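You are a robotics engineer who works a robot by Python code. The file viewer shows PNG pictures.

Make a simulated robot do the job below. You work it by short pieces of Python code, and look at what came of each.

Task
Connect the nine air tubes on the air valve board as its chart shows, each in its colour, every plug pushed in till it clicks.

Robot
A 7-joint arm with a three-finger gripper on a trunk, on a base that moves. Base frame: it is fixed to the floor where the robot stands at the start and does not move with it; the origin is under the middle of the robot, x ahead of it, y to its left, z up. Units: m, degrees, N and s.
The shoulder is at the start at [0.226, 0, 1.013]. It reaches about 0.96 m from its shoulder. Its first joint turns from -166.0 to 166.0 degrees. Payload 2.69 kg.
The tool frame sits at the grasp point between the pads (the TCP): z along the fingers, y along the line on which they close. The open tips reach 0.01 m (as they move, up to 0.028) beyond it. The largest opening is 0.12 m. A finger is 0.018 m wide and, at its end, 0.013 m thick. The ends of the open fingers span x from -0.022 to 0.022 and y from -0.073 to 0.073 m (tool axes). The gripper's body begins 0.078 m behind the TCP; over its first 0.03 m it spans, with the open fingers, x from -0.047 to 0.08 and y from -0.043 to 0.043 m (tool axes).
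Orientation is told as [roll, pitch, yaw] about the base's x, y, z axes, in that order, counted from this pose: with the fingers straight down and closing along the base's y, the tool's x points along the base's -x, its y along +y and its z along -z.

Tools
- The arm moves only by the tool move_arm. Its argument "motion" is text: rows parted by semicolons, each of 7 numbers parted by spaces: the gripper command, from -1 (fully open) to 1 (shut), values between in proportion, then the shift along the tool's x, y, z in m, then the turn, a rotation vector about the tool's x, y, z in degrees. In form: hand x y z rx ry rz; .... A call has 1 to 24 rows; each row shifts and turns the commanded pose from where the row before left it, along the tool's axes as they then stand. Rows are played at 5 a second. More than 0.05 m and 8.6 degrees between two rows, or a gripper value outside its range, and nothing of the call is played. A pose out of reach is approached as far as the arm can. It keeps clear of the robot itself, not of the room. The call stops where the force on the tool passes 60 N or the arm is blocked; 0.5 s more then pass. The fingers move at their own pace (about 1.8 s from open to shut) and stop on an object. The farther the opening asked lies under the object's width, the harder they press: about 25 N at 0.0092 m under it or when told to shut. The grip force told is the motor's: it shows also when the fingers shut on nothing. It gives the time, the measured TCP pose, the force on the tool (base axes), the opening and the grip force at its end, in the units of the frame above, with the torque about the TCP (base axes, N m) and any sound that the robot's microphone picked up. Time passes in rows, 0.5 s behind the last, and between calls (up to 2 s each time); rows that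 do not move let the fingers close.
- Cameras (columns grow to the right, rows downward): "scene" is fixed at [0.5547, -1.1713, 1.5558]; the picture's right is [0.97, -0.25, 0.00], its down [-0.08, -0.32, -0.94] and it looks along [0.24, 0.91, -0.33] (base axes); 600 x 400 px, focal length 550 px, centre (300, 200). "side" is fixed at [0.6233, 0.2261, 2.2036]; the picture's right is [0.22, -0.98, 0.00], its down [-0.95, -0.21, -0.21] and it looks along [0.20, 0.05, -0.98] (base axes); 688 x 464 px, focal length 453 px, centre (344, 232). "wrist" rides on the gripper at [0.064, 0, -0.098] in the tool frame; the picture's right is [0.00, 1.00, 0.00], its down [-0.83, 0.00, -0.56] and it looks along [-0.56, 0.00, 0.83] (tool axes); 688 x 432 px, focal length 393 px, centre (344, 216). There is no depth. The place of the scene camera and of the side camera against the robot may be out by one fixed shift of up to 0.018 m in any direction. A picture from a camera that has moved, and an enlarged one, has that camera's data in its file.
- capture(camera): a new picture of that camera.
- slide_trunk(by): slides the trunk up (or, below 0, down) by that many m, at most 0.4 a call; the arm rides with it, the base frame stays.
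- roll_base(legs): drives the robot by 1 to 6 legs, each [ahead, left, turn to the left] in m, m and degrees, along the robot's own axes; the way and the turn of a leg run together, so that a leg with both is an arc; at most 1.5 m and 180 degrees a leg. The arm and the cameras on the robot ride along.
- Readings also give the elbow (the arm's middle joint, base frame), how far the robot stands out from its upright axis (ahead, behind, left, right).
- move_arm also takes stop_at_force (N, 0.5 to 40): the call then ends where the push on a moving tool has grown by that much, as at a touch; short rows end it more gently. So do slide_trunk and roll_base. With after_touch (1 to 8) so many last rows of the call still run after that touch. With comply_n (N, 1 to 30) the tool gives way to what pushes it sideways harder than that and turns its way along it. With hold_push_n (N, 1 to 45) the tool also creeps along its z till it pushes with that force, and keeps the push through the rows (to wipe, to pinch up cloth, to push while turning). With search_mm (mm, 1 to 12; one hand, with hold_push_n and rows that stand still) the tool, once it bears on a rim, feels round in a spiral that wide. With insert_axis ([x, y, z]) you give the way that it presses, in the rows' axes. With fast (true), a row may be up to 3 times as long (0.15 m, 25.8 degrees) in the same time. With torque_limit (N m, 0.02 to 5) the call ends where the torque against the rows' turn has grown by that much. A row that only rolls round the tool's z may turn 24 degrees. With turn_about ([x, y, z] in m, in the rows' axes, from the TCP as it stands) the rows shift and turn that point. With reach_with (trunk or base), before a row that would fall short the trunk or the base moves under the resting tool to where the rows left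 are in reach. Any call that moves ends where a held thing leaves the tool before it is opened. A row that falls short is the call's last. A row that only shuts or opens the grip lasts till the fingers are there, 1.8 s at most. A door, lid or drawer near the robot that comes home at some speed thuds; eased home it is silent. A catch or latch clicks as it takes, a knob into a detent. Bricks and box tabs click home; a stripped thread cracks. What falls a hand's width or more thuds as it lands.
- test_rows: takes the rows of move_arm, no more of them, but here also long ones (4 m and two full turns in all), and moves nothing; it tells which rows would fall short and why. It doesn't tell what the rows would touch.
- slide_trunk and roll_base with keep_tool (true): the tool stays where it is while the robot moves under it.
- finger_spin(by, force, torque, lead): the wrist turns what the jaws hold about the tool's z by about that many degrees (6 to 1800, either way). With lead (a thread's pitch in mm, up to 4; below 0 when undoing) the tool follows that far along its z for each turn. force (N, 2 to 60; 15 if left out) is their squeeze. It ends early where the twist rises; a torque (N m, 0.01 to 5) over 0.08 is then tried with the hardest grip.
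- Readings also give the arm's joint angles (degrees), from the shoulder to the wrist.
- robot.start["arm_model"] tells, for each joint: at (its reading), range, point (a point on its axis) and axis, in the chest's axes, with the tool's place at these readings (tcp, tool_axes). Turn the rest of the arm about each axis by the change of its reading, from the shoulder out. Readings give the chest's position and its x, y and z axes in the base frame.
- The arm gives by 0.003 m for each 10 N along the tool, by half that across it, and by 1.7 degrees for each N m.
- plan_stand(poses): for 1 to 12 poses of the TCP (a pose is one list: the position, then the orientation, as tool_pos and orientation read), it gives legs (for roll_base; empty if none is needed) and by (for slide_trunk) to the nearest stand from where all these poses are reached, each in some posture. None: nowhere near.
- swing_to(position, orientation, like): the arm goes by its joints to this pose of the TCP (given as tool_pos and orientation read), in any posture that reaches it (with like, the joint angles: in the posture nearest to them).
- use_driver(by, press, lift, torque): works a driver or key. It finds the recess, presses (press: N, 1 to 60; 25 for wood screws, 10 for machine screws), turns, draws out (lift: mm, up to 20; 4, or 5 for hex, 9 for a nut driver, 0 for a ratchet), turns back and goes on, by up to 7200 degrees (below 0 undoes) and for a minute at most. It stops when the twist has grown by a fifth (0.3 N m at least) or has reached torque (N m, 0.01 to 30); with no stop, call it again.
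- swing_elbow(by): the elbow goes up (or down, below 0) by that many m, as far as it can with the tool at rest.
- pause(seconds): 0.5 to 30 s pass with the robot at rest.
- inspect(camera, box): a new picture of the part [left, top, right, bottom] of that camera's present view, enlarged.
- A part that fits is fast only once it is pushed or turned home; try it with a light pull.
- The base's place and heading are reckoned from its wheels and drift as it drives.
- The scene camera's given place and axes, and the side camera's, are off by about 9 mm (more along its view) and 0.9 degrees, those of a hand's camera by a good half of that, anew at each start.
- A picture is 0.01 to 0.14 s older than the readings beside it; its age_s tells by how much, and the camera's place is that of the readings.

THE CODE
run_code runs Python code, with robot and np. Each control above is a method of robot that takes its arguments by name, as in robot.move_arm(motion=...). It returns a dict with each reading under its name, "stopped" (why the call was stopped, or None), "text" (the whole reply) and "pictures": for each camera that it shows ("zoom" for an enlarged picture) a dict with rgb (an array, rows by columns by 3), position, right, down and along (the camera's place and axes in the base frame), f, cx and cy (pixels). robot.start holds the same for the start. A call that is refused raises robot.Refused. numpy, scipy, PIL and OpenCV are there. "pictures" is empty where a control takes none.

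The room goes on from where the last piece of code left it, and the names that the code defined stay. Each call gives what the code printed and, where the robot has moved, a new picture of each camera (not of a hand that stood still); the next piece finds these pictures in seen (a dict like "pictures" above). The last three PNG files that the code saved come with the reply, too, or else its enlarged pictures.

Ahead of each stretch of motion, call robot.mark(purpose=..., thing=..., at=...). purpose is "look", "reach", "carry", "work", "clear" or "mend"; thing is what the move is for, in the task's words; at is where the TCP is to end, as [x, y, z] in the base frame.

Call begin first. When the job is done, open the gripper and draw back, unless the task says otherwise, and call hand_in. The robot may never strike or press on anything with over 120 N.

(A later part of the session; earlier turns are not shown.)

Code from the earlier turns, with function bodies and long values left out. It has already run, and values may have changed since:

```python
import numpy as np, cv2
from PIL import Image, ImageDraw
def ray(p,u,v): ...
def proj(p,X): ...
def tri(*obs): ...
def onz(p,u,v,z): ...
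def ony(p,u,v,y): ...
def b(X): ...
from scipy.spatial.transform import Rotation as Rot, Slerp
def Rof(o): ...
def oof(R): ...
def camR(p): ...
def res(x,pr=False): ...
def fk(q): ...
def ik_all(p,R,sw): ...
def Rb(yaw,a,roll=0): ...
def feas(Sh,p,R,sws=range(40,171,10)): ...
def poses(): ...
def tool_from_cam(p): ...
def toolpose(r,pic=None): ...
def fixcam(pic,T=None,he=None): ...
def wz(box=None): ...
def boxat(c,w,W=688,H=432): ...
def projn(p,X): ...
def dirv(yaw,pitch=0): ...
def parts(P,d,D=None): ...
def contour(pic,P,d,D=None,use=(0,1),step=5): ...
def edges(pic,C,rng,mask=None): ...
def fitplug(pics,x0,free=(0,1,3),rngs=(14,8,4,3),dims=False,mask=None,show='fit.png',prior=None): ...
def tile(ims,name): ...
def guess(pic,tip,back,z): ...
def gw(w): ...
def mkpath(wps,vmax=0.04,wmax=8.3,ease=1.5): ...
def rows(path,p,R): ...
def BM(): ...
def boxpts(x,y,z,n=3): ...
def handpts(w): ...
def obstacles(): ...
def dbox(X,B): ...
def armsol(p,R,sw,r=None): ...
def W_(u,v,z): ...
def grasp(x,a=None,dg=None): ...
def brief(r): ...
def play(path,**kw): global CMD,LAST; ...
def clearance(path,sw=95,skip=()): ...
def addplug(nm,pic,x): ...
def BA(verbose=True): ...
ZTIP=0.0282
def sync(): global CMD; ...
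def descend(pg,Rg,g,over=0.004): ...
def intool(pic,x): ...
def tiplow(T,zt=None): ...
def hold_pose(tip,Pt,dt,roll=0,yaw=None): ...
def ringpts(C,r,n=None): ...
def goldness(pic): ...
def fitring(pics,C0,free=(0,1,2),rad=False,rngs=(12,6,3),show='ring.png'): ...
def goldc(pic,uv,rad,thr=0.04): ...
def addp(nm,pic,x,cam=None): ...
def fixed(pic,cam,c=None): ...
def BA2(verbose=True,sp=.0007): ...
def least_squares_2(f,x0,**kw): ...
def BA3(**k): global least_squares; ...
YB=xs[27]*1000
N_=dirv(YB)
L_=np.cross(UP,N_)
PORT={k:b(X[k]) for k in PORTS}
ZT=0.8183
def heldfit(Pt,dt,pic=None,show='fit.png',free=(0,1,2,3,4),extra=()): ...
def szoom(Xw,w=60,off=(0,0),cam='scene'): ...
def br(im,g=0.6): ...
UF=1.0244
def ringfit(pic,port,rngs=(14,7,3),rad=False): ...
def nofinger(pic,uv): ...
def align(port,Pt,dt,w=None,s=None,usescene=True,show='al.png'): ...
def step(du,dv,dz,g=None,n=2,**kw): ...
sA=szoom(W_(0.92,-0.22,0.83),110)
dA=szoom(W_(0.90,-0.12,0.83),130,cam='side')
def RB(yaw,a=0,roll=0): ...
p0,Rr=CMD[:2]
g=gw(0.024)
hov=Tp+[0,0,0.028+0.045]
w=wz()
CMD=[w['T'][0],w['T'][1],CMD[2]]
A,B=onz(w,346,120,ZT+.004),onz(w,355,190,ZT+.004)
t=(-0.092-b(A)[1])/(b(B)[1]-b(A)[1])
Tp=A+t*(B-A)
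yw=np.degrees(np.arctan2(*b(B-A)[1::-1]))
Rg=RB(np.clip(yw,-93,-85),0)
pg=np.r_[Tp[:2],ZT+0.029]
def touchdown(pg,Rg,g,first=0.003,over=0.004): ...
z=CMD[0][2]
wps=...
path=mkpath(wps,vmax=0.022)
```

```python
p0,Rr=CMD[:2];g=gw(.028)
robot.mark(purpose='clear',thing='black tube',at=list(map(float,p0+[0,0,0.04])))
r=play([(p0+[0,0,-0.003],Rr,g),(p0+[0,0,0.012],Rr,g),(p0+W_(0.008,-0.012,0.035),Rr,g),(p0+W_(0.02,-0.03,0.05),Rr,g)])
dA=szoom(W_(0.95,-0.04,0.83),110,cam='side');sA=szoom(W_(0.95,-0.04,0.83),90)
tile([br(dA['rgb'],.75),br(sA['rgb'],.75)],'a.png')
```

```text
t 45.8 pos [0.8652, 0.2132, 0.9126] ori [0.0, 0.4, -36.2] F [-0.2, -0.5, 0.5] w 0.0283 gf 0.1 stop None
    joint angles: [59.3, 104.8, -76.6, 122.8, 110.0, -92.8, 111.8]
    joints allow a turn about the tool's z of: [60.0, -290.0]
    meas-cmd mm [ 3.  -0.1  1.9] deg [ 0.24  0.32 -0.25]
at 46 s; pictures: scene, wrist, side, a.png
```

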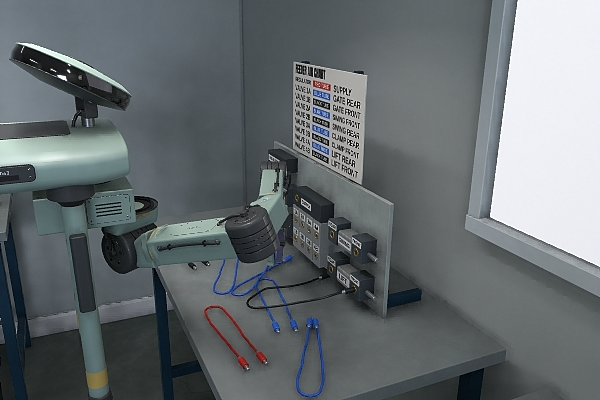

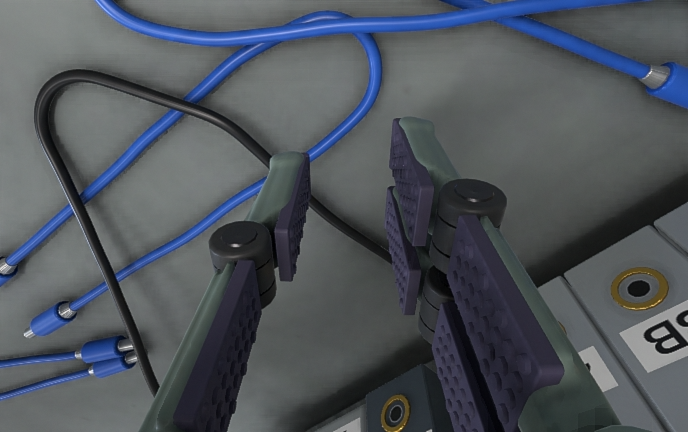

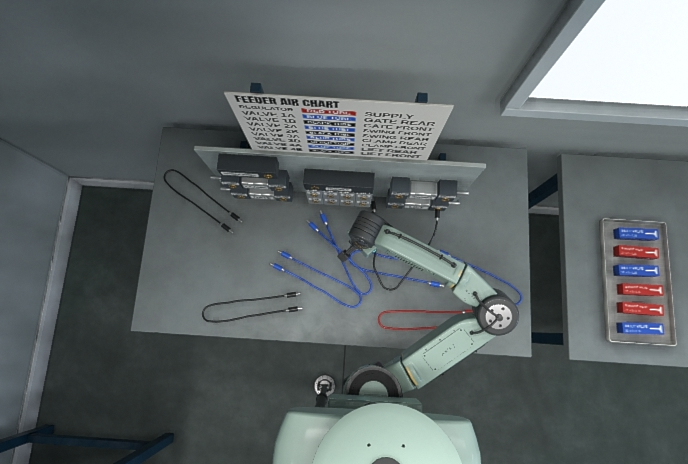

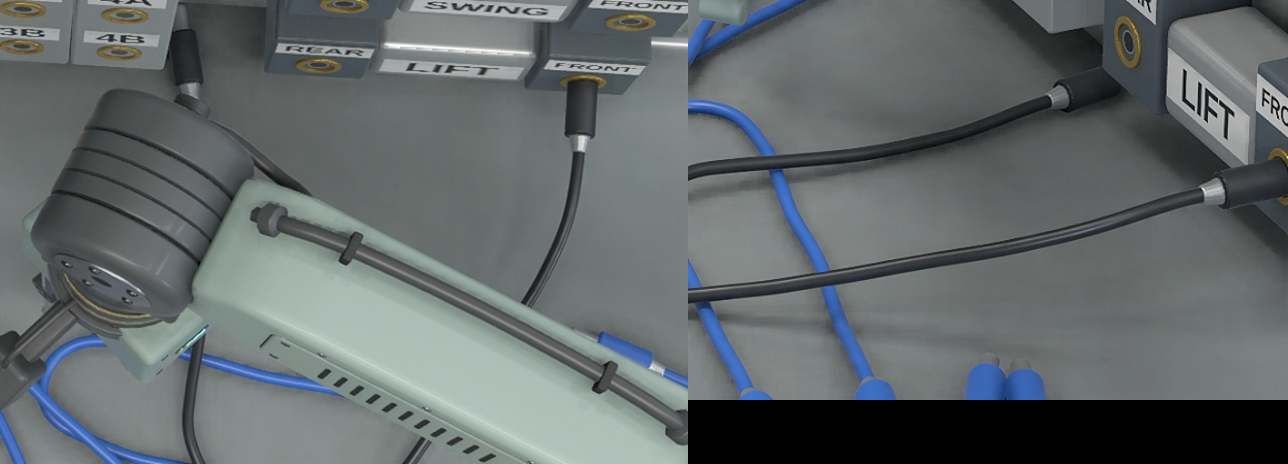

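```python
dB=szoom(W_(1.02,0.045,0.83),60,cam='side');sB=szoom(W_(1.0,0.045,0.83),70)
x0=guess(dA,(181,8),(191,98),ZT+.0075);print(b(np.array(x0[:3])),x0[3]-YB)
x,e,g=fitplug([dB,sB],x0,free=(0,1,2,3),rngs=(10,6,3));print(b(x[:3]),x[3]-YB,e,g)
w=wz()
for uv in ((388,258),(340,228),(312,203),(265,155),(215,118),(150,93),(80,75),(45,105),(75,200),(150,380)): print(uv,b(onz(w,*uv,ZT+0.004)).round(3),b(onz(w,*uv,ZT+0.015)).round(3))
```

```text
[1.0506 0.0454 0.8258] 8.995460085572008
[1.0512 0.0468 0.8254] 11.42974606326902 0.4347991977559431 0.7523809523809524
(388, 258) [0.968 0.031 0.822] [0.961 0.036 0.833]
(340, 228) [0.931 0.026 0.822] [0.926 0.031 0.833]
(312, 203) [0.908 0.027 0.822] [0.904 0.032 0.833]
(265, 155) [0.871 0.031 0.822] [0.869 0.036 0.833]
(215, 118) [0.841 0.028 0.822] [0.841 0.034 0.833]
(150, 93) [0.812 0.016 0.822] [0.814 0.022 0.833]
(80, 75) [0.785 0.    0.822] [0.788 0.007 0.833]
(45, 105) [ 0.779 -0.025  0.822] [ 0.783 -0.017  0.833]
(75, 200) [ 0.814 -0.067  0.822] [ 0.815 -0.056  0.833]
(150, 380) [ 0.93  -0.186  0.822] [ 0.925 -0.168  0.833]
at 46 s; pictures: fit.png
```

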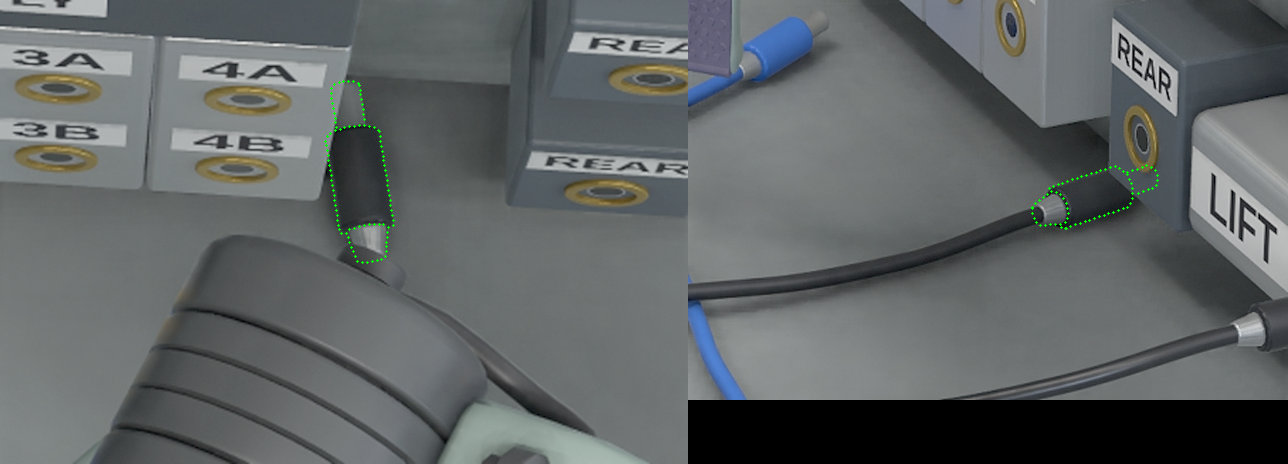

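```python
sync();xp=x[:5].copy()
def pinchpose(xp,a=12,back=0.036+0.024,zc=None,yaw=None):
    yaw=xp[3] if yaw is None else yaw
    R=Rof([0,-a,yaw]);G=np.array(xp[:3])-back*dirv(xp[3]);G[2]=ZT+0.0075
    depth=(0.0075-0.0003-0.022*np.sin(np.radians(a)))/np.cos(np.radians(a))
    return G-(ZTIP-depth)*R[:,2],R
pg,Rg=pinchpose(xp,11);g=gw(.022)
robot.mark(purpose='reach',thing='black tube, just behind its second plug',at=list(map(float,pg)))
path=mkpath([tuple(CMD),(pg+W_(-0.04,0.01,0.055),RB(-5,8),g),(pg+W_(-0.006,0,0.035),Rg,g)],vmax=0.03);clearance(path+[(pg,Rg,g)]);r=play(path)
def plugfit(x0,extra=(),free=(0,1,3),w=200,rngs=(24,12,6,3),show='fit.png',back=0.014):
    full=wz();c=proj(full,np.array(x0[:3])-back*dirv(x0[3]));pic=wz(boxat(c,w))
    x,e,g=fitplug([pic,*extra],x0[:5],free=free,rngs=rngs,mask=nofinger,show=show)
    print('plug',b(x[:3]),'yaw',round(x[3]-YB,1),'pitch',round(x[4],1),'moved mm',((x[:3]-np.array(x0[:3]))*1000).round(1),'fit',round(e,2),round(g,2));return x[:5],pic
xp[2]=ZT+0.0075;xp2,pic=plugfit(xp,w=260,back=0.03)
```

```text
clear {'fing': (0.021, 'valve', 8), 'link': (0.012, 'cylRlo', 9), 'body': (0.023, 'cylRhi', 9), 'box': (0.012, 'valve', 9), 'neck': (0.021, 'cylRhi', 9), 'j6': (0.048, 'valve', 9)}
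q min [ 59.  99. -86. 116.  92. -94.  45.] max [ 61. 103. -76. 123. 108. -82. 110.]
t 48.2 pos [0.9629, 0.1881, 0.8856] ori [0.0, -11.1, 20.5] F [0.5, 0.4, 1.6] w 0.022 gf 0.2 stop None
    joint angles: [60.3, 96.1, -78.5, 115.7, 92.6, -89.8, 45.4]
    joints allow a turn about the tool's z of: [130.0, -210.0]
    meas-cmd mm [-1.2  0.2  0.1] deg [ 0.04 -0.09  0.02]
plug [1.0506 0.0467 0.8258] yaw 11.8 pitch 0.0 moved mm [-0.6 -0.1  0. ] fit 0.5 0.91
at 48 s; pictures: scene, wrist, side, fit.png
```

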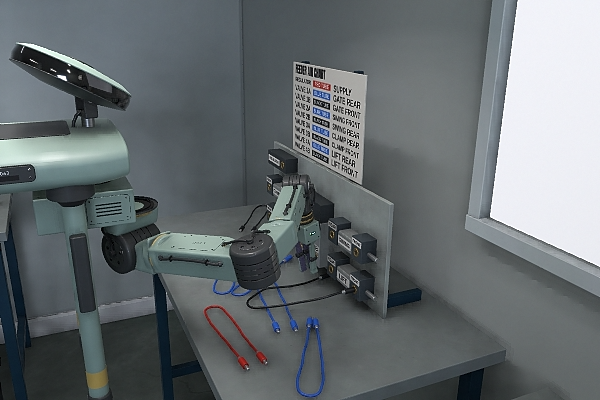

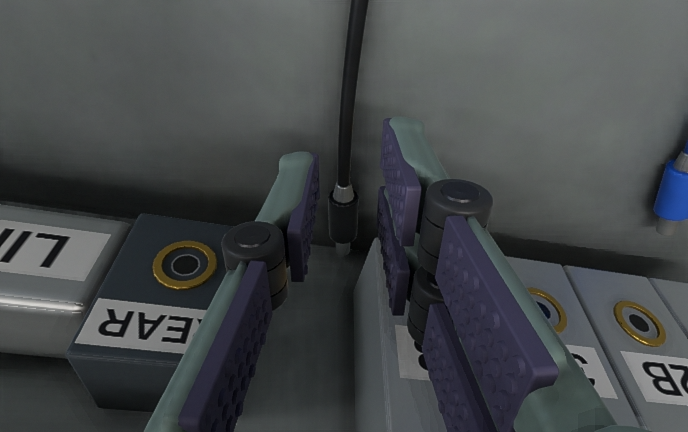

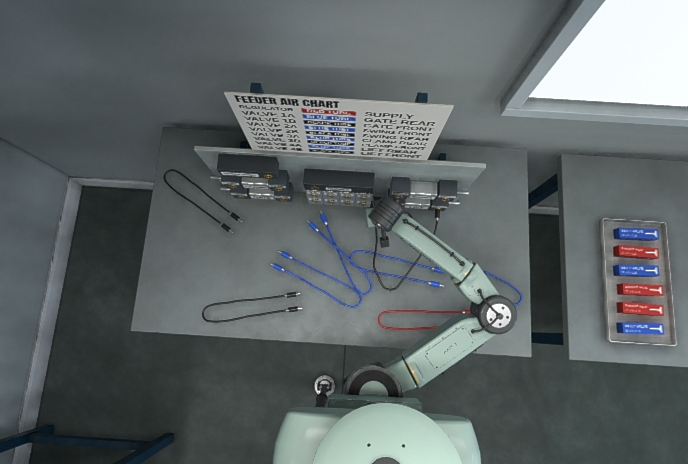

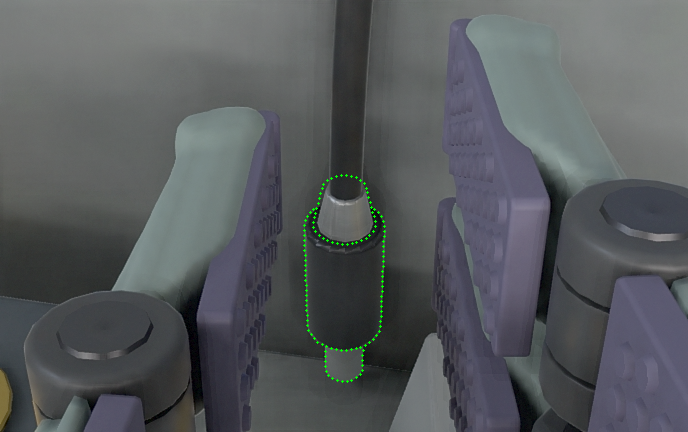

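```python
CMD=[pic['T'][0],pic['T'][1],CMD[2]]
pg,Rg=pinchpose(xp2,11,back=0.036+0.0225,yaw=xp2[3]-1)
r=touchdown(pg,Rg,gw(.022),first=0.002,over=0.005)
r=play([(CMD[0],CMD[1],1)])
xp3,pic=plugfit(xp2,w=260,back=0.03);print(intool(pic,xp3))
```

```text
t 49.4 pos [0.9718, 0.188, 0.8535] ori [0.0, -11.1, 20.0] F [0.1, -0.3, -0.1] w 0.022 gf 0.1 stop None
    joint angles: [59.8, 93.6, -81.9, 115.2, 88.8, -88.1, 45.6]
    joints allow a turn about the tool's z of: [120.0, -210.0]
    meas-cmd mm [ 0.8 -0.9  0. ] deg [ 0.03 -0.09  0.1 ]
t 50.7 pos [0.9707, 0.1886, 0.8515] ori [0.0, -11.1, 20.0] F [-0.5, -0.2, 1.0] w 0.022 gf 0.1 stop stopped in row 4: the force on the tool changed by as much as was asked; the commanded pose now lies on the row's line, as far along as the tool got
    joint angles: [59.9, 93.7, -82.3, 115.5, 88.7, -87.6, 45.8]
    joints allow a turn about the tool's z of: [130.0, -210.0]
    stopped in row 4: the force on the tool changed by as much as was asked; the commanded pose now lies on the row's line, as far along as the tool got
t 51.7 pos [0.9712, 0.1884, 0.8518] ori [0.0, -11.1, 20.0] F [0.4, -1.1, 0.3] w 0.0051 gf 24.7 stop None
    mean force: [0.14, -0.21, 0.13]
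    joint angles: [59.9, 93.7, -82.3, 115.3, 88.7, -87.6, 45.6]
    joints allow a turn about the tool's z of: [130.0, -210.0]
    meas-cmd mm [ 0.5 -0.2  0.3] deg [0. 0. 0.]
plug [1.0495 0.0465 0.8258] yaw 11.8 pitch 0.0 moved mm [-1.  -0.4  0. ] fit 0.07 0.92
(array([-0.0559,  0.0011,  0.0368]), array([-0.9813,  0.0117,  0.1922]))
at 52 s; pictures: scene, wrist, side, fit.png
```

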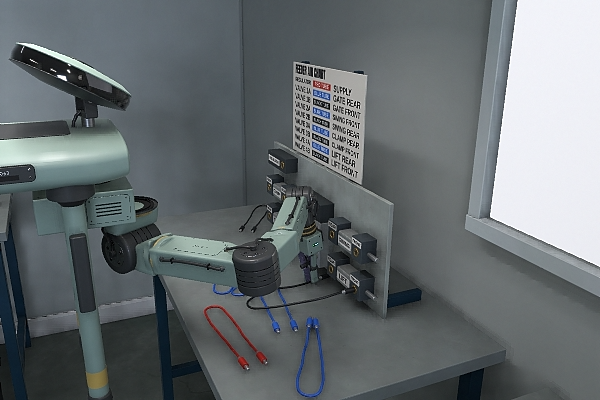

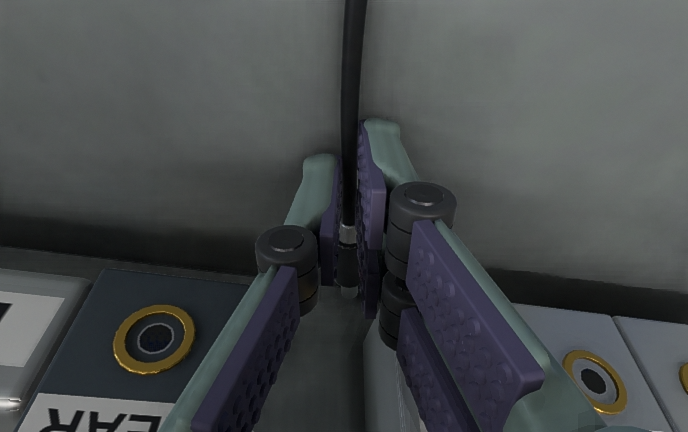

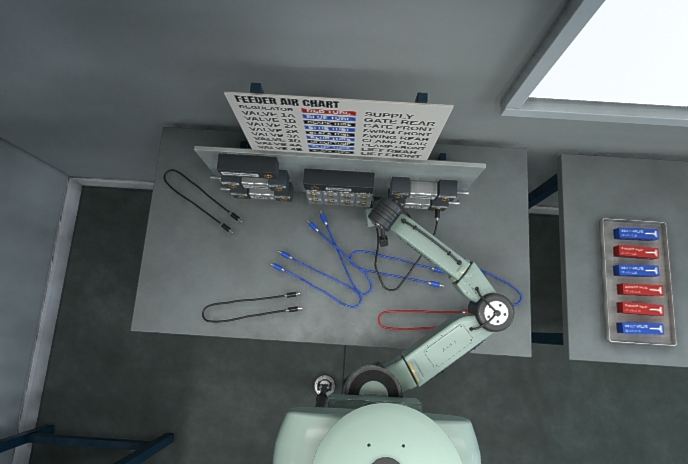

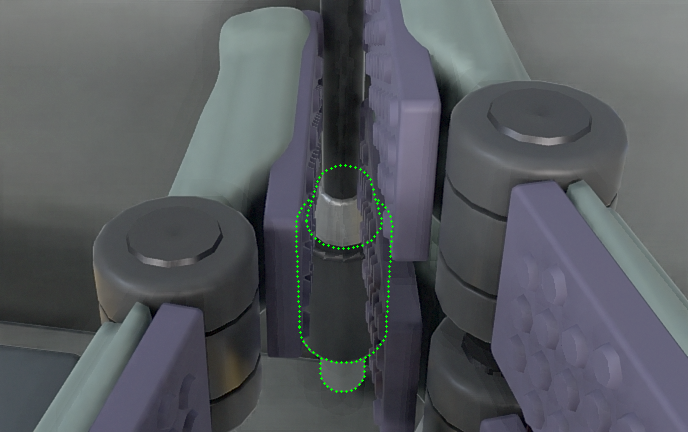

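```python
Pt,dt=intool(pic,xp3)
def hold_pose(tip,Pt,dt,roll=0,dtilt=0):
    a=np.degrees(np.arctan2(dt[2],-dt[0]))+dtilt;e=np.degrees(np.arcsin(dt[1]))
    Rn=Rot.from_euler('z',YB,degrees=True).as_matrix()@Rot.from_euler('x',roll,degrees=True).as_matrix()@Rof([0,-a,-e])
    return tip-Rn@(Pt+0.014*dt),Rn
def hole(k,gap=0): return W_(UF-gap,*PORT[k][1:])
pp,Rp=hold_pose(hole('4B',0.012),Pt,dt)
robot.mark(purpose='carry',thing='black tube plug to VALVE 4B',at=list(map(float,pp)))
p0,Rr=CMD[:2]
path=mkpath([tuple(CMD),(p0+W_(-0.02,-0.003,0.003),Rr,1),(p0+W_(-0.058,0.002,0.012),RB(7,11),1),(pp+W_(-0.01,-0.008,-0.012),Rp,1),(pp,Rp,1)],vmax=0.018);clearance(path);r=play(path)
off,x,Pn,dn=align('4B',Pt,dt)
```

```text
clear {'fing': (0.027, 'valve', 0), 'link': (0.017, 'cylRlo', 0), 'body': (0.028, 'cylRhi', 0), 'box': (0.016, 'valve', 0), 'neck': (0.026, 'cylRhi', 0)}
q min [ 58.  99. -85. 117.  92. -90.  46.] max [ 66. 102. -77. 127.  97. -83.  69.]
t 53.8 pos [0.9134, 0.2248, 0.9045] ori [-0.2, -10.8, 8.3] F [0.1, -0.1, -0.2] w 0.0051 gf 24.5 stop None
    joint angles: [56.5, 98.8, -75.9, 122.5, 94.9, -93.3, 68.7]
    joints allow a turn about the tool's z of: [110.0, -240.0]
    meas-cmd mm [ 1.1 -0.6  0.5] deg [-0.24  0.25 -0.12]
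 ring off mm [-0.59 -1.03] 73 0.42
 ring off mm [ 0.6 -0.5] 96 0.5
tip - hole mm (in,left,up) [-11.13   1.78  -0.72] yaw 4.3 pitch -3.0 fit 1.38 0.54 | held [-0.056   0.0016  0.037 ] [-0.9673  0.0874  0.2382]
at 54 s; pictures: scene, wrist, side, al.png
```

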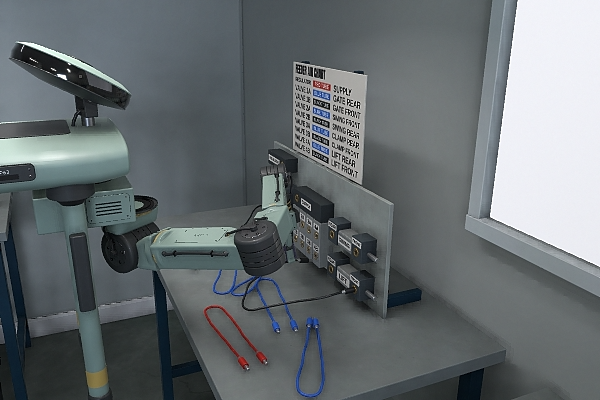

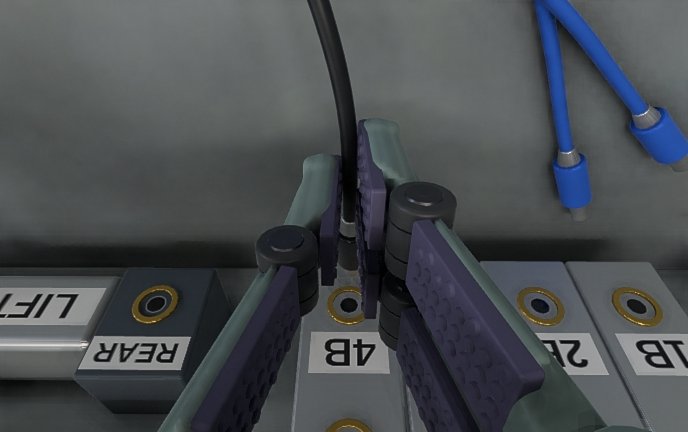

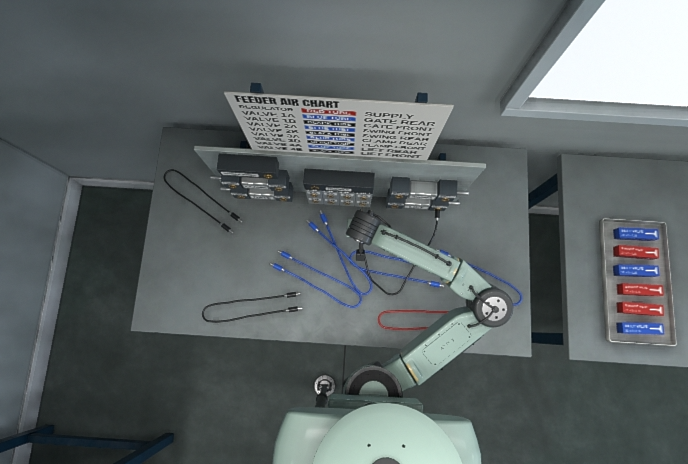

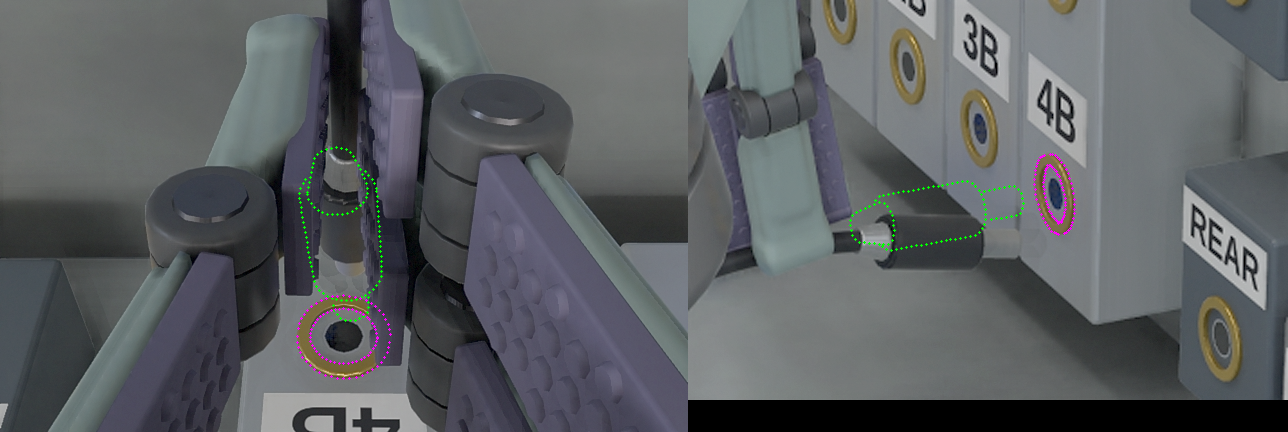

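```python
def onplane(pic,uv,T):
    o,d=ray(pic,*uv);n=T[1][:,1];return o+d*((T[0]-o)@n)/(d@n)
s=szoom(hole('4B')-0.02*N_,55);w=wz(boxat((348,255),170));T=w['T']
A=onplane(s,(331,243),T);B=onplane(s,(173,236),T);d=(A-B)/np.linalg.norm(A-B);print(np.linalg.norm(A-B),np.degrees(np.arcsin(d[2])))
Pt,dt=T[1].T@(A-0.014*d-T[0]),T[1].T@d
off,x,Pn,dn=align('4B',Pt,dt,w=w,s=s)
```

```text
0.048598518872217 -12.752467575123205
 ring off mm [-0.8  -1.31] 38 1.07
 ring off mm [ 0.59 -0.51] 96 0.5
tip - hole mm (in,left,up) [-12.2   -0.92 -12.38] yaw -0.3 pitch -11.7 fit 0.5 0.81 | held [-0.0534 -0.0001  0.0465] [-0.924   0.0066  0.3823]
at 54 s; pictures: al.png
```

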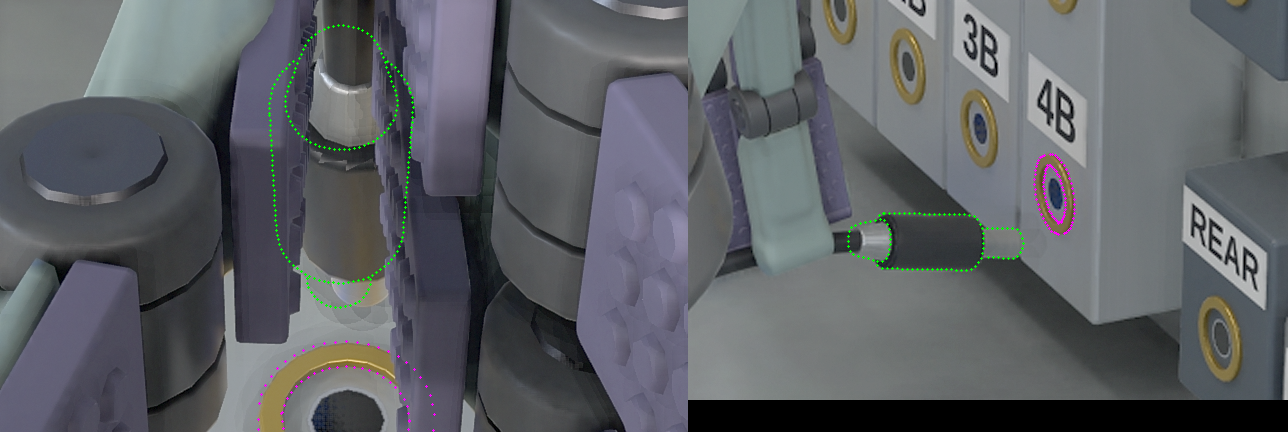

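```python
ws=[wz(boxat((348,275),140)) for _ in range(4)]
tile([br(ws[0]['rgb'],.8),br(ws[3]['rgb'],.8)],'a.png')
print([np.abs(a['rgb'].astype(float)-ws[3]['rgb']).mean().round(2) for a in ws],[a['age_s'] for a in ws])
```

```text
[np.float64(3.39), np.float64(5.37), np.float64(2.76), np.float64(0.0)] [0.041, 0.041, 0.041, 0.041]
at 54 s; pictures: a.png
```

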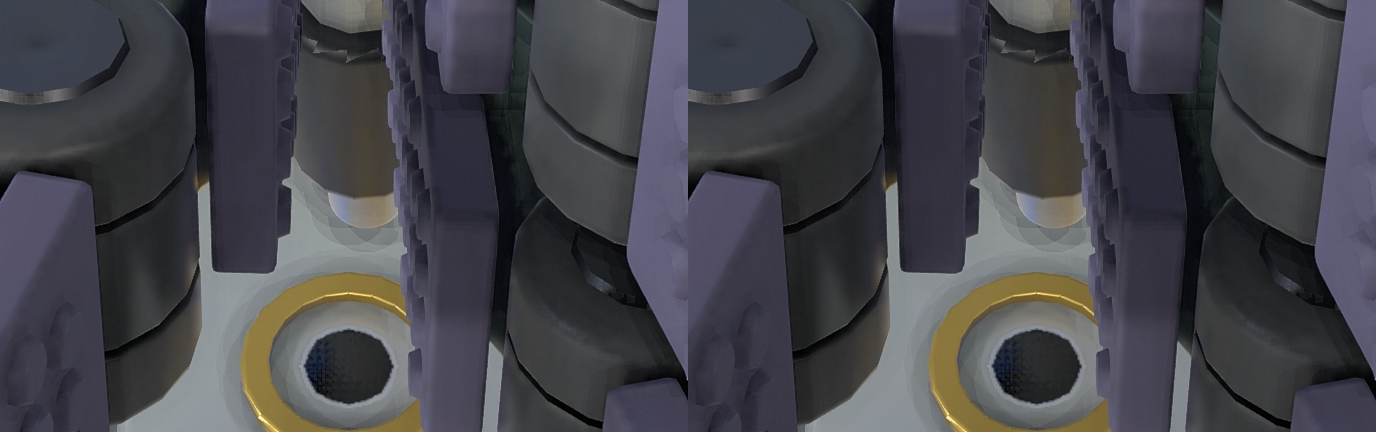

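```python
sync()
Pt=np.array([-0.0534,0.0013,0.0465]);dt=np.array([-0.924,0.04,0.382]);dt/=np.linalg.norm(dt)
pp,Rp=hold_pose(hole('4B',0.004),Pt,dt)
path=mkpath([tuple(CMD),(pp+W_(-0.005,0,0),Slerp([0,1],Rot.from_matrix([CMD[1],Rp]))(.9).as_matrix(),1),(pp,Rp,1)],vmax=0.008,wmax=4);clearance(path);r=play(path)
off,x,Pn,dn=align('4B',Pt,dt)
w=wz(boxat((348,270),115));Image.fromarray(br(w['rgb'],.8)).save('a.png')
```

```text
clear {}
q min [ 58. 101. -78. 124.  85. -89.  69.] max [ 60. 102. -77. 131.  96. -87.  76.]
t 55.2 pos [0.9152, 0.2278, 0.902] ori [0.2, -22.7, 6.5] F [-0.5, 0.1, -0.6] w 0.0051 gf 25.0 stop None
    joint angles: [59.7, 99.7, -75.9, 131.1, 84.6, -88.3, 75.9]
    joints allow a turn about the tool's z of: [100.0, -240.0]
    meas-cmd mm [0.3 0.2 0.8] deg [ 0.21 -0.22 -0.18]
 ring off mm [-0.16 -0.28] 24 0.03
 ring off mm [ 0.68 -0.54] 84 0.5
tip - hole mm (in,left,up) [-3.04  1.19  0.37] yaw -0.6 pitch 0.0 fit 0.48 0.9 | held [-0.0539  0.002   0.0472] [-0.9224  0.0299  0.385 ]
at 55 s; pictures: scene, wrist, side, al.png, a.png
```

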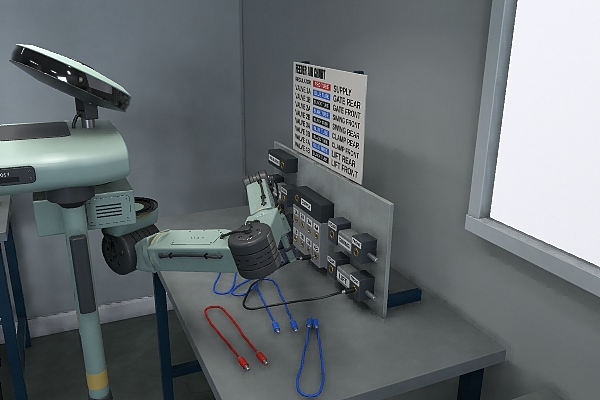

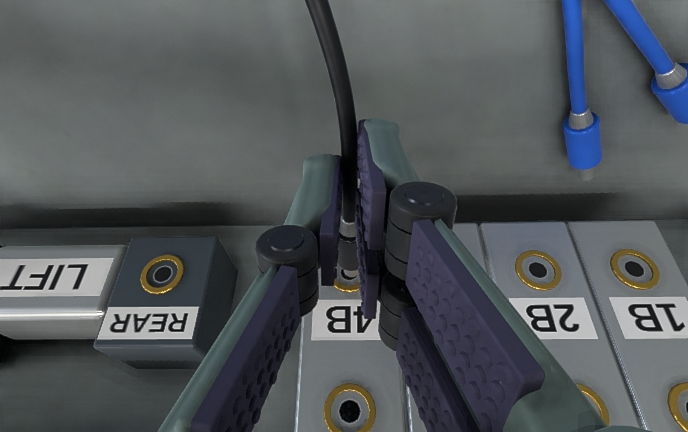

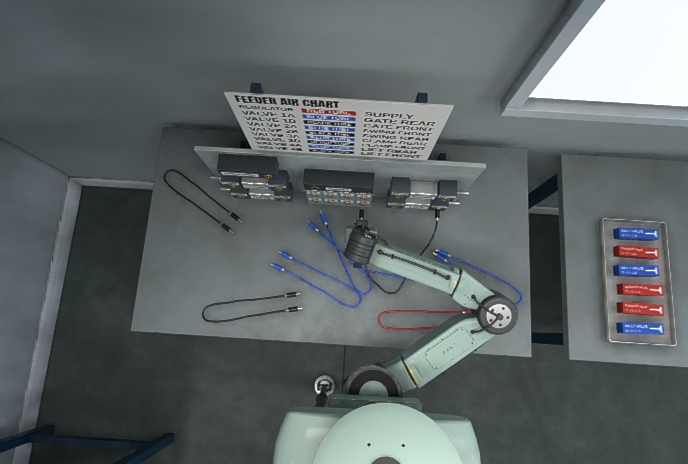

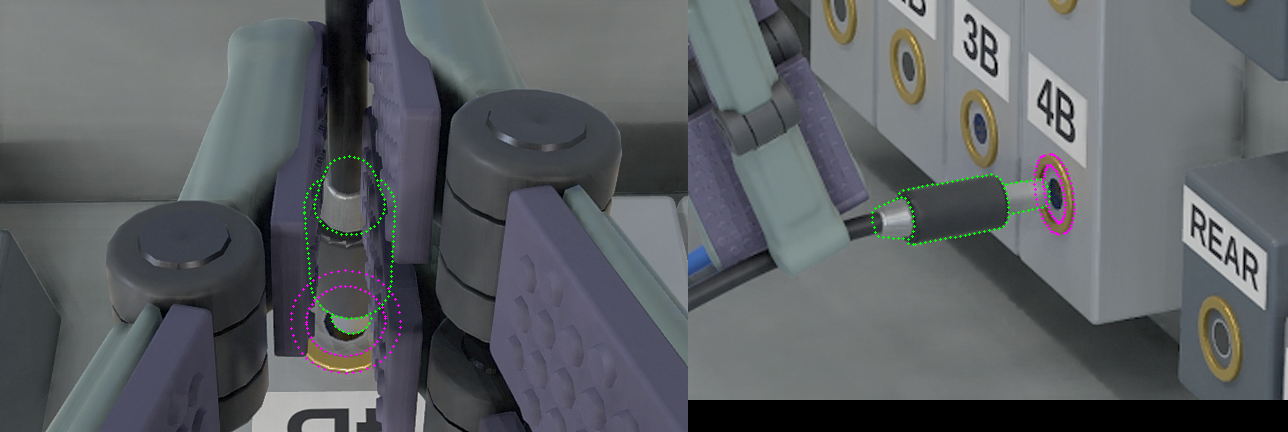

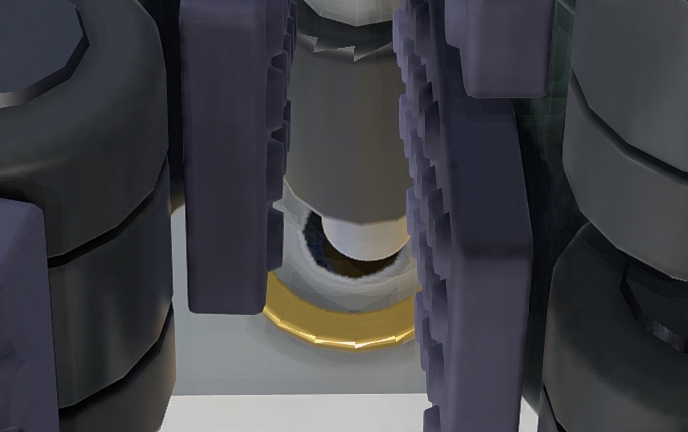

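```python
sync();Pt,dt=Pn,dn
p0,Rr=CMD[:2];q_=p0-W_(0,off[1],off[2]*0.8);PRE=p0.copy()
robot.mark(purpose='work',thing='push black plug into VALVE 4B',at=list(map(float,q_+0.017*N_)))
path=[(q_+N_*s,Rr,1) for s in [0.0003,0.0012]+list(np.arange(0.0025,0.021,0.0015))]
r=play(path,stop_at_force=9);print(b(CMD[0]-PRE),r['ft_torque'])
off,x,Pn,dn=align('4B',Pt,dt)
```

```text
t 58.8 pos [0.9296, 0.2301, 0.8996] ori [0.1, -21.8, 6.8] F [-5.7, -2.1, -0.6] w 0.0051 gf 25.0 stop stopped in row 15: the force on the tool changed by as much as was asked; the commanded pose now lies on the row's line, as far along as the tool got
    joint angles: [58.4, 99.6, -77.3, 128.0, 84.5, -87.8, 74.0]
    joints allow a turn about the tool's z of: [100.0, -240.0]
    stopped in row 15: the force on the tool changed by as much as was asked; the commanded pose now lies on the row's line, as far along as the tool got
[ 0.0148 -0.0004 -0.0019] [-0.05, 0.12, 0.04]
 ring off mm [-0.37 -1.21] 19 0.33
 ring off mm [ 0.75 -0.57] 78 0.42
tip - hole mm (in,left,up) [ 8.31 -1.21  0.14] yaw -5.1 pitch -1.4 fit 0.51 0.85 | held [-0.0525 -0.0001  0.0439] [-0.9183 -0.0526  0.3923]
at 59 s; pictures: scene, wrist, side, al.png
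```

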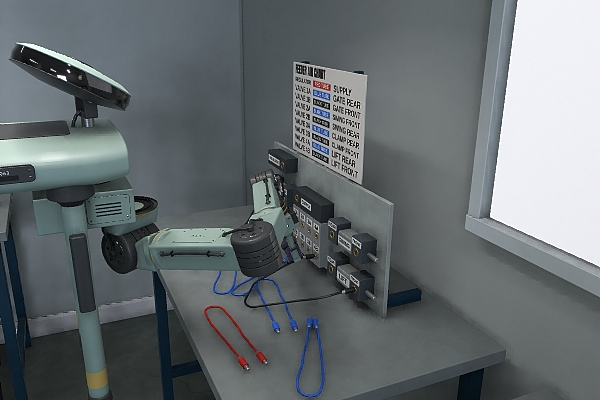

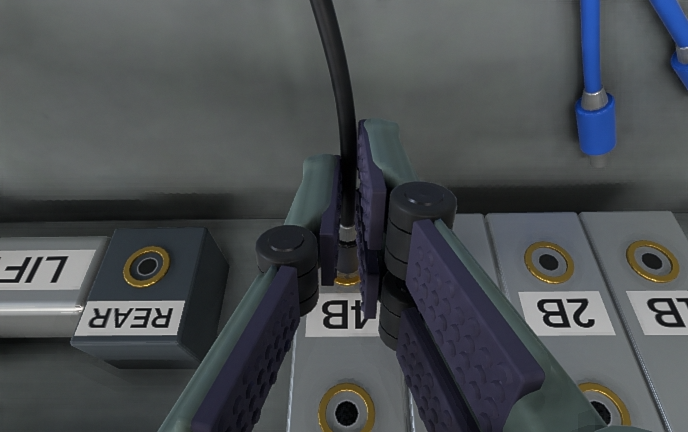

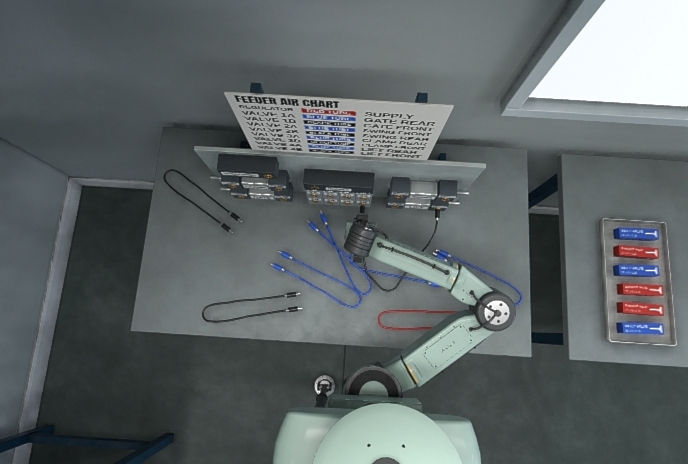

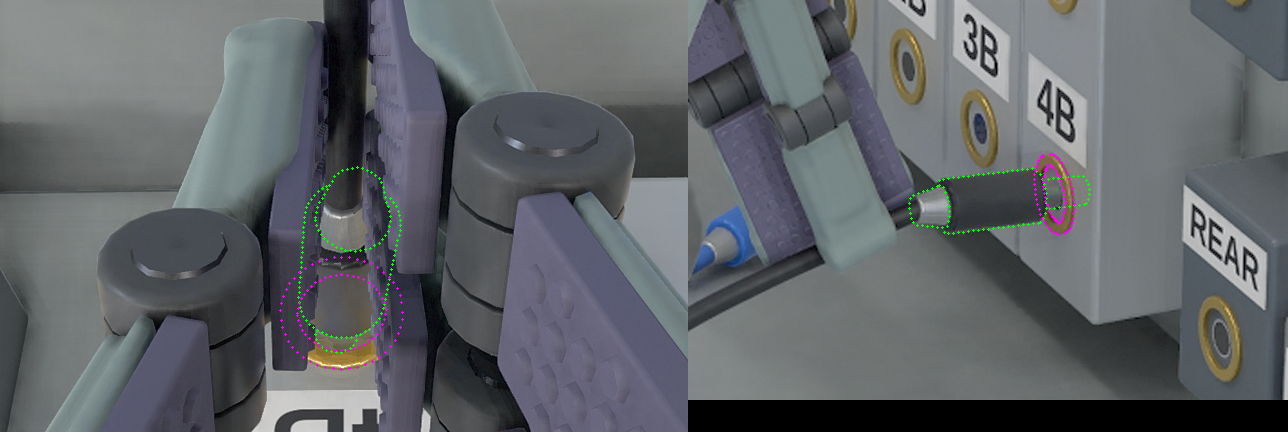

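```python
p0,Rr=CMD[:2];PRE=p0.copy();pv=np.array([-0.009,0,0.0275]);G=p0+Rr@pv
def about(G,pv,R,ang): 
    R2=Rot.from_rotvec(np.radians(ang)*L_).as_matrix()@R;return G-R2@pv,R2
path=[(*about(G+W_(s,0,h),pv,Rr,a),1) for s,h,a in ((-0.0005,0.0015,4),(0,0.003,8),(0.0015,0.003,8),(0.003,0.003,8),(0.0045,0.003,8),(0.006,0.003,8),(0.0075,0.003,8),(0.009,0.003,8),(0.009,0.003,8))]
r=play(path,stop_at_force=13);print(b(CMD[0]-PRE),r['ft_torque'])
s7=szoom(hole('4B')-0.02*N_,50);d7=szoom(hole('4B')-0.02*N_,40,cam='side');tile([br(s7['rgb']),br(d7['rgb'])],'a.png')
```

```text
t 61.2 pos [0.9341, 0.2309, 0.9043] ori [-0.6, -13.0, 7.0] F [-8.2, -1.6, -0.6] w 0.0051 gf 24.7 stop stopped in row 9: the force on the tool changed by as much as was asked; the commanded pose now lies on the row's line, as far along as the tool got
    joint angles: [54.9, 99.7, -76.9, 120.0, 92.6, -92.2, 68.9]
    joints allow a turn about the tool's z of: [100.0, -240.0]
    stopped in row 9: the force on the tool changed by as much as was asked; the commanded pose now lies on the row's line, as far along as the tool got
[0.0046 0.0001 0.0047] [-0.07, 0.2, 0.02]
at 61 s; pictures: scene, wrist, side, a.png
```

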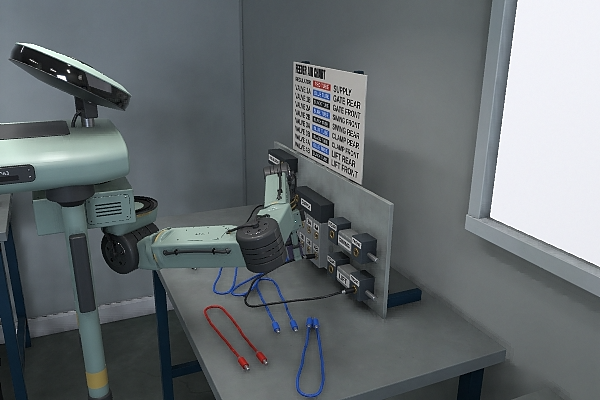

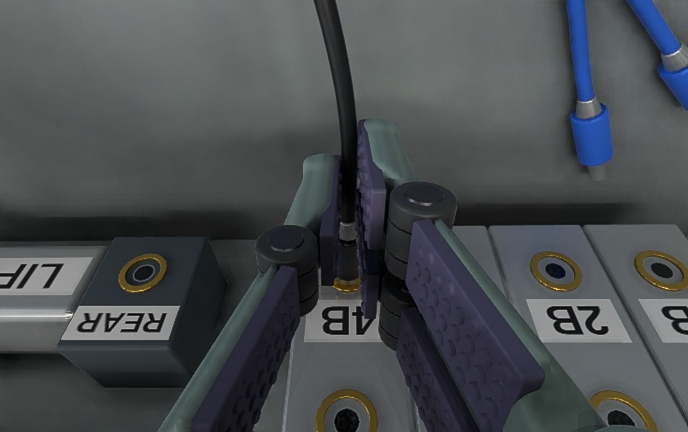

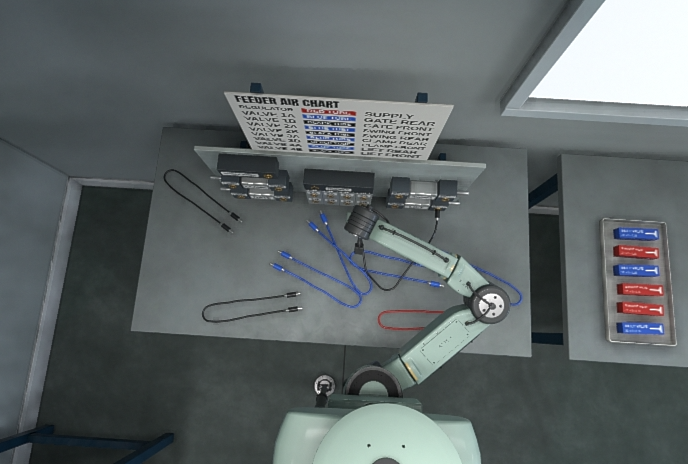

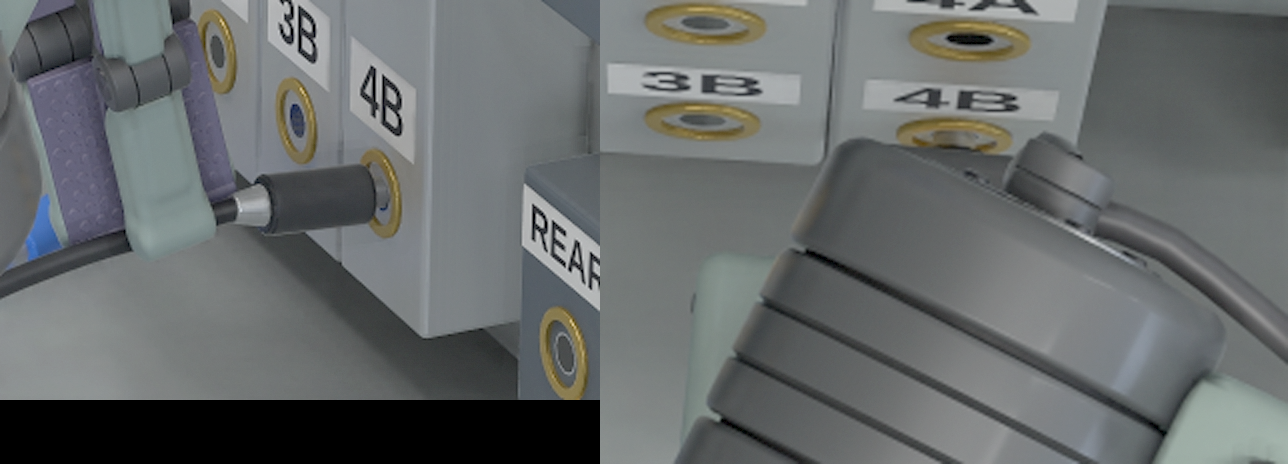

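```python
p0,Rr=CMD[:2];PRE=p0.copy();print('pinch vs axis',b(p0+Rr@pv-hole('4B')))
r=play([(p0+W_(-0.003,0,-0.001),Rr,1),(p0+W_(-0.0035,0,-0.003),Rr,1)])
off,x,Pn,dn=align('4B',np.array([-0.055,0,0.038]),np.array([-0.97,0,0.24]))
```

```text
pinch vs axis [-0.0507  0.0007  0.0009]
t 62.0 pos [0.9324, 0.2316, 0.9036] ori [-0.4, -13.4, 7.1] F [-3.1, 0.4, 0.2] w 0.0051 gf 24.0 stop None
    joint angles: [55.2, 99.5, -77.0, 120.8, 92.1, -92.0, 69.4]
    joints allow a turn about the tool's z of: [100.0, -240.0]
    meas-cmd mm [1.8 1.3 2.3] deg [ 0.24 -0.37  0.15]
 ring off mm [-0.06 -0.84] 24 0.12
 ring off mm [ 0.69 -0.56] 74 0.47
tip - hole mm (in,left,up) [ 9.49 -1.85  0.94] yaw -6.3 pitch 1.7 fit 0.51 0.88 | held [-0.0558 -0.      0.0383] [-0.9764 -0.0747  0.2026]
at 62 s; pictures: scene, wrist, side, al.png
```

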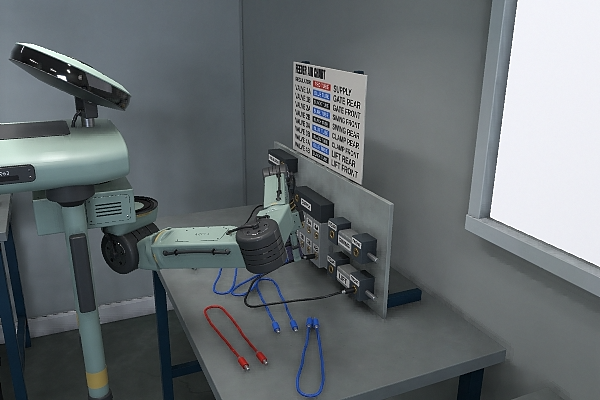

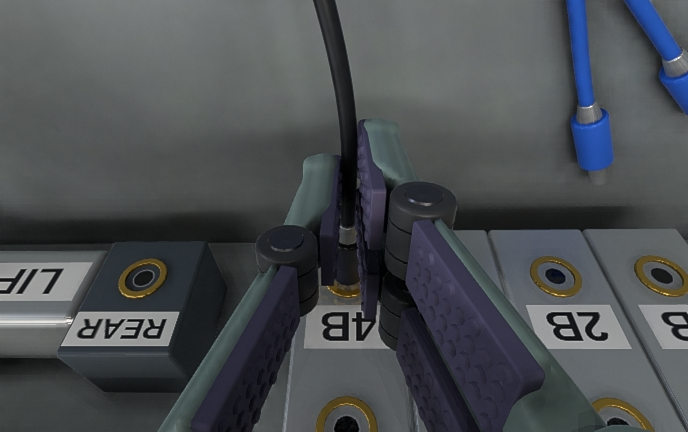

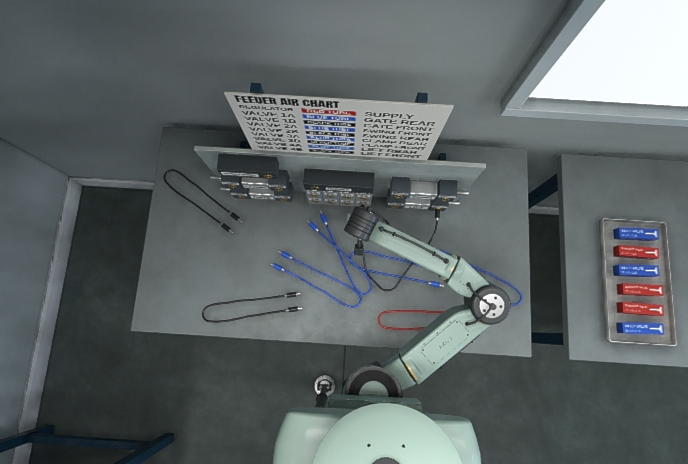

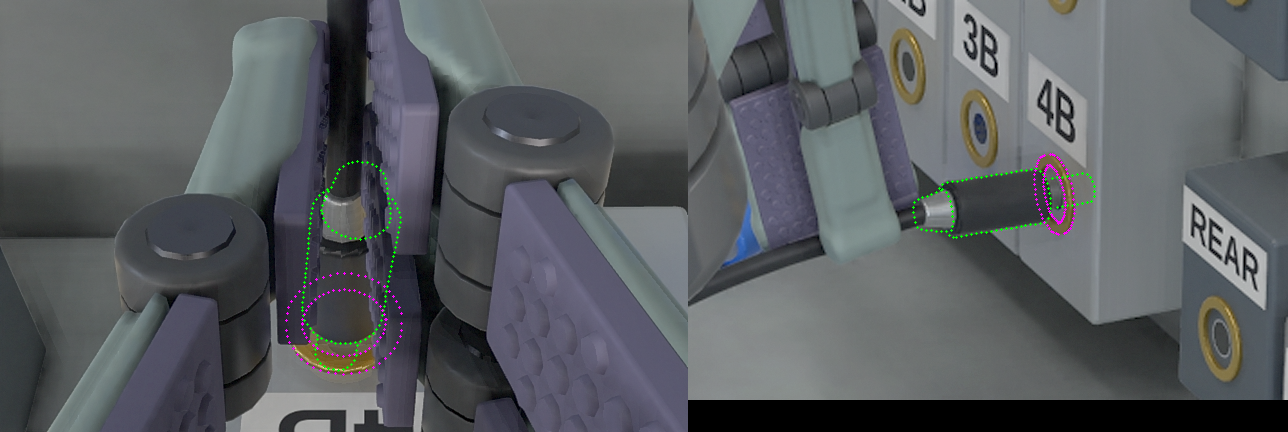

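```python
p0,Rr=CMD[:2];PRE=p0.copy()
r=play([(p0+W_(s,0,-0.0008*min(1,s/0.004)),Rr,1) for s in np.arange(0.0015,0.0166,0.0015)],stop_at_force=24);print(b(CMD[0]-PRE),r['ft_torque'])
s7=szoom(hole('4B')-0.02*N_,50);w7=wz(boxat((348,250),150));tile([br(w7['rgb']),br(s7['rgb'])],'a.png')
```

```text
t 64.6 pos [0.9421, 0.2327, 0.9026] ori [-0.7, -12.2, 7.2] F [-21.6, -5.0, 0.2] w 0.0051 gf 24.8 stop None
    joint angles: [53.7, 99.2, -77.6, 117.8, 92.5, -92.5, 67.6]
    joints allow a turn about the tool's z of: [100.0, -240.0]
    heard: snap
    meas-cmd mm [-4.8 -0.2  2.1] deg [-0.2   0.78  0.18]
[ 0.0165  0.     -0.0008] [-0.12, 0.51, -0.02]
at 65 s; pictures: scene, wrist, side, a.png
```

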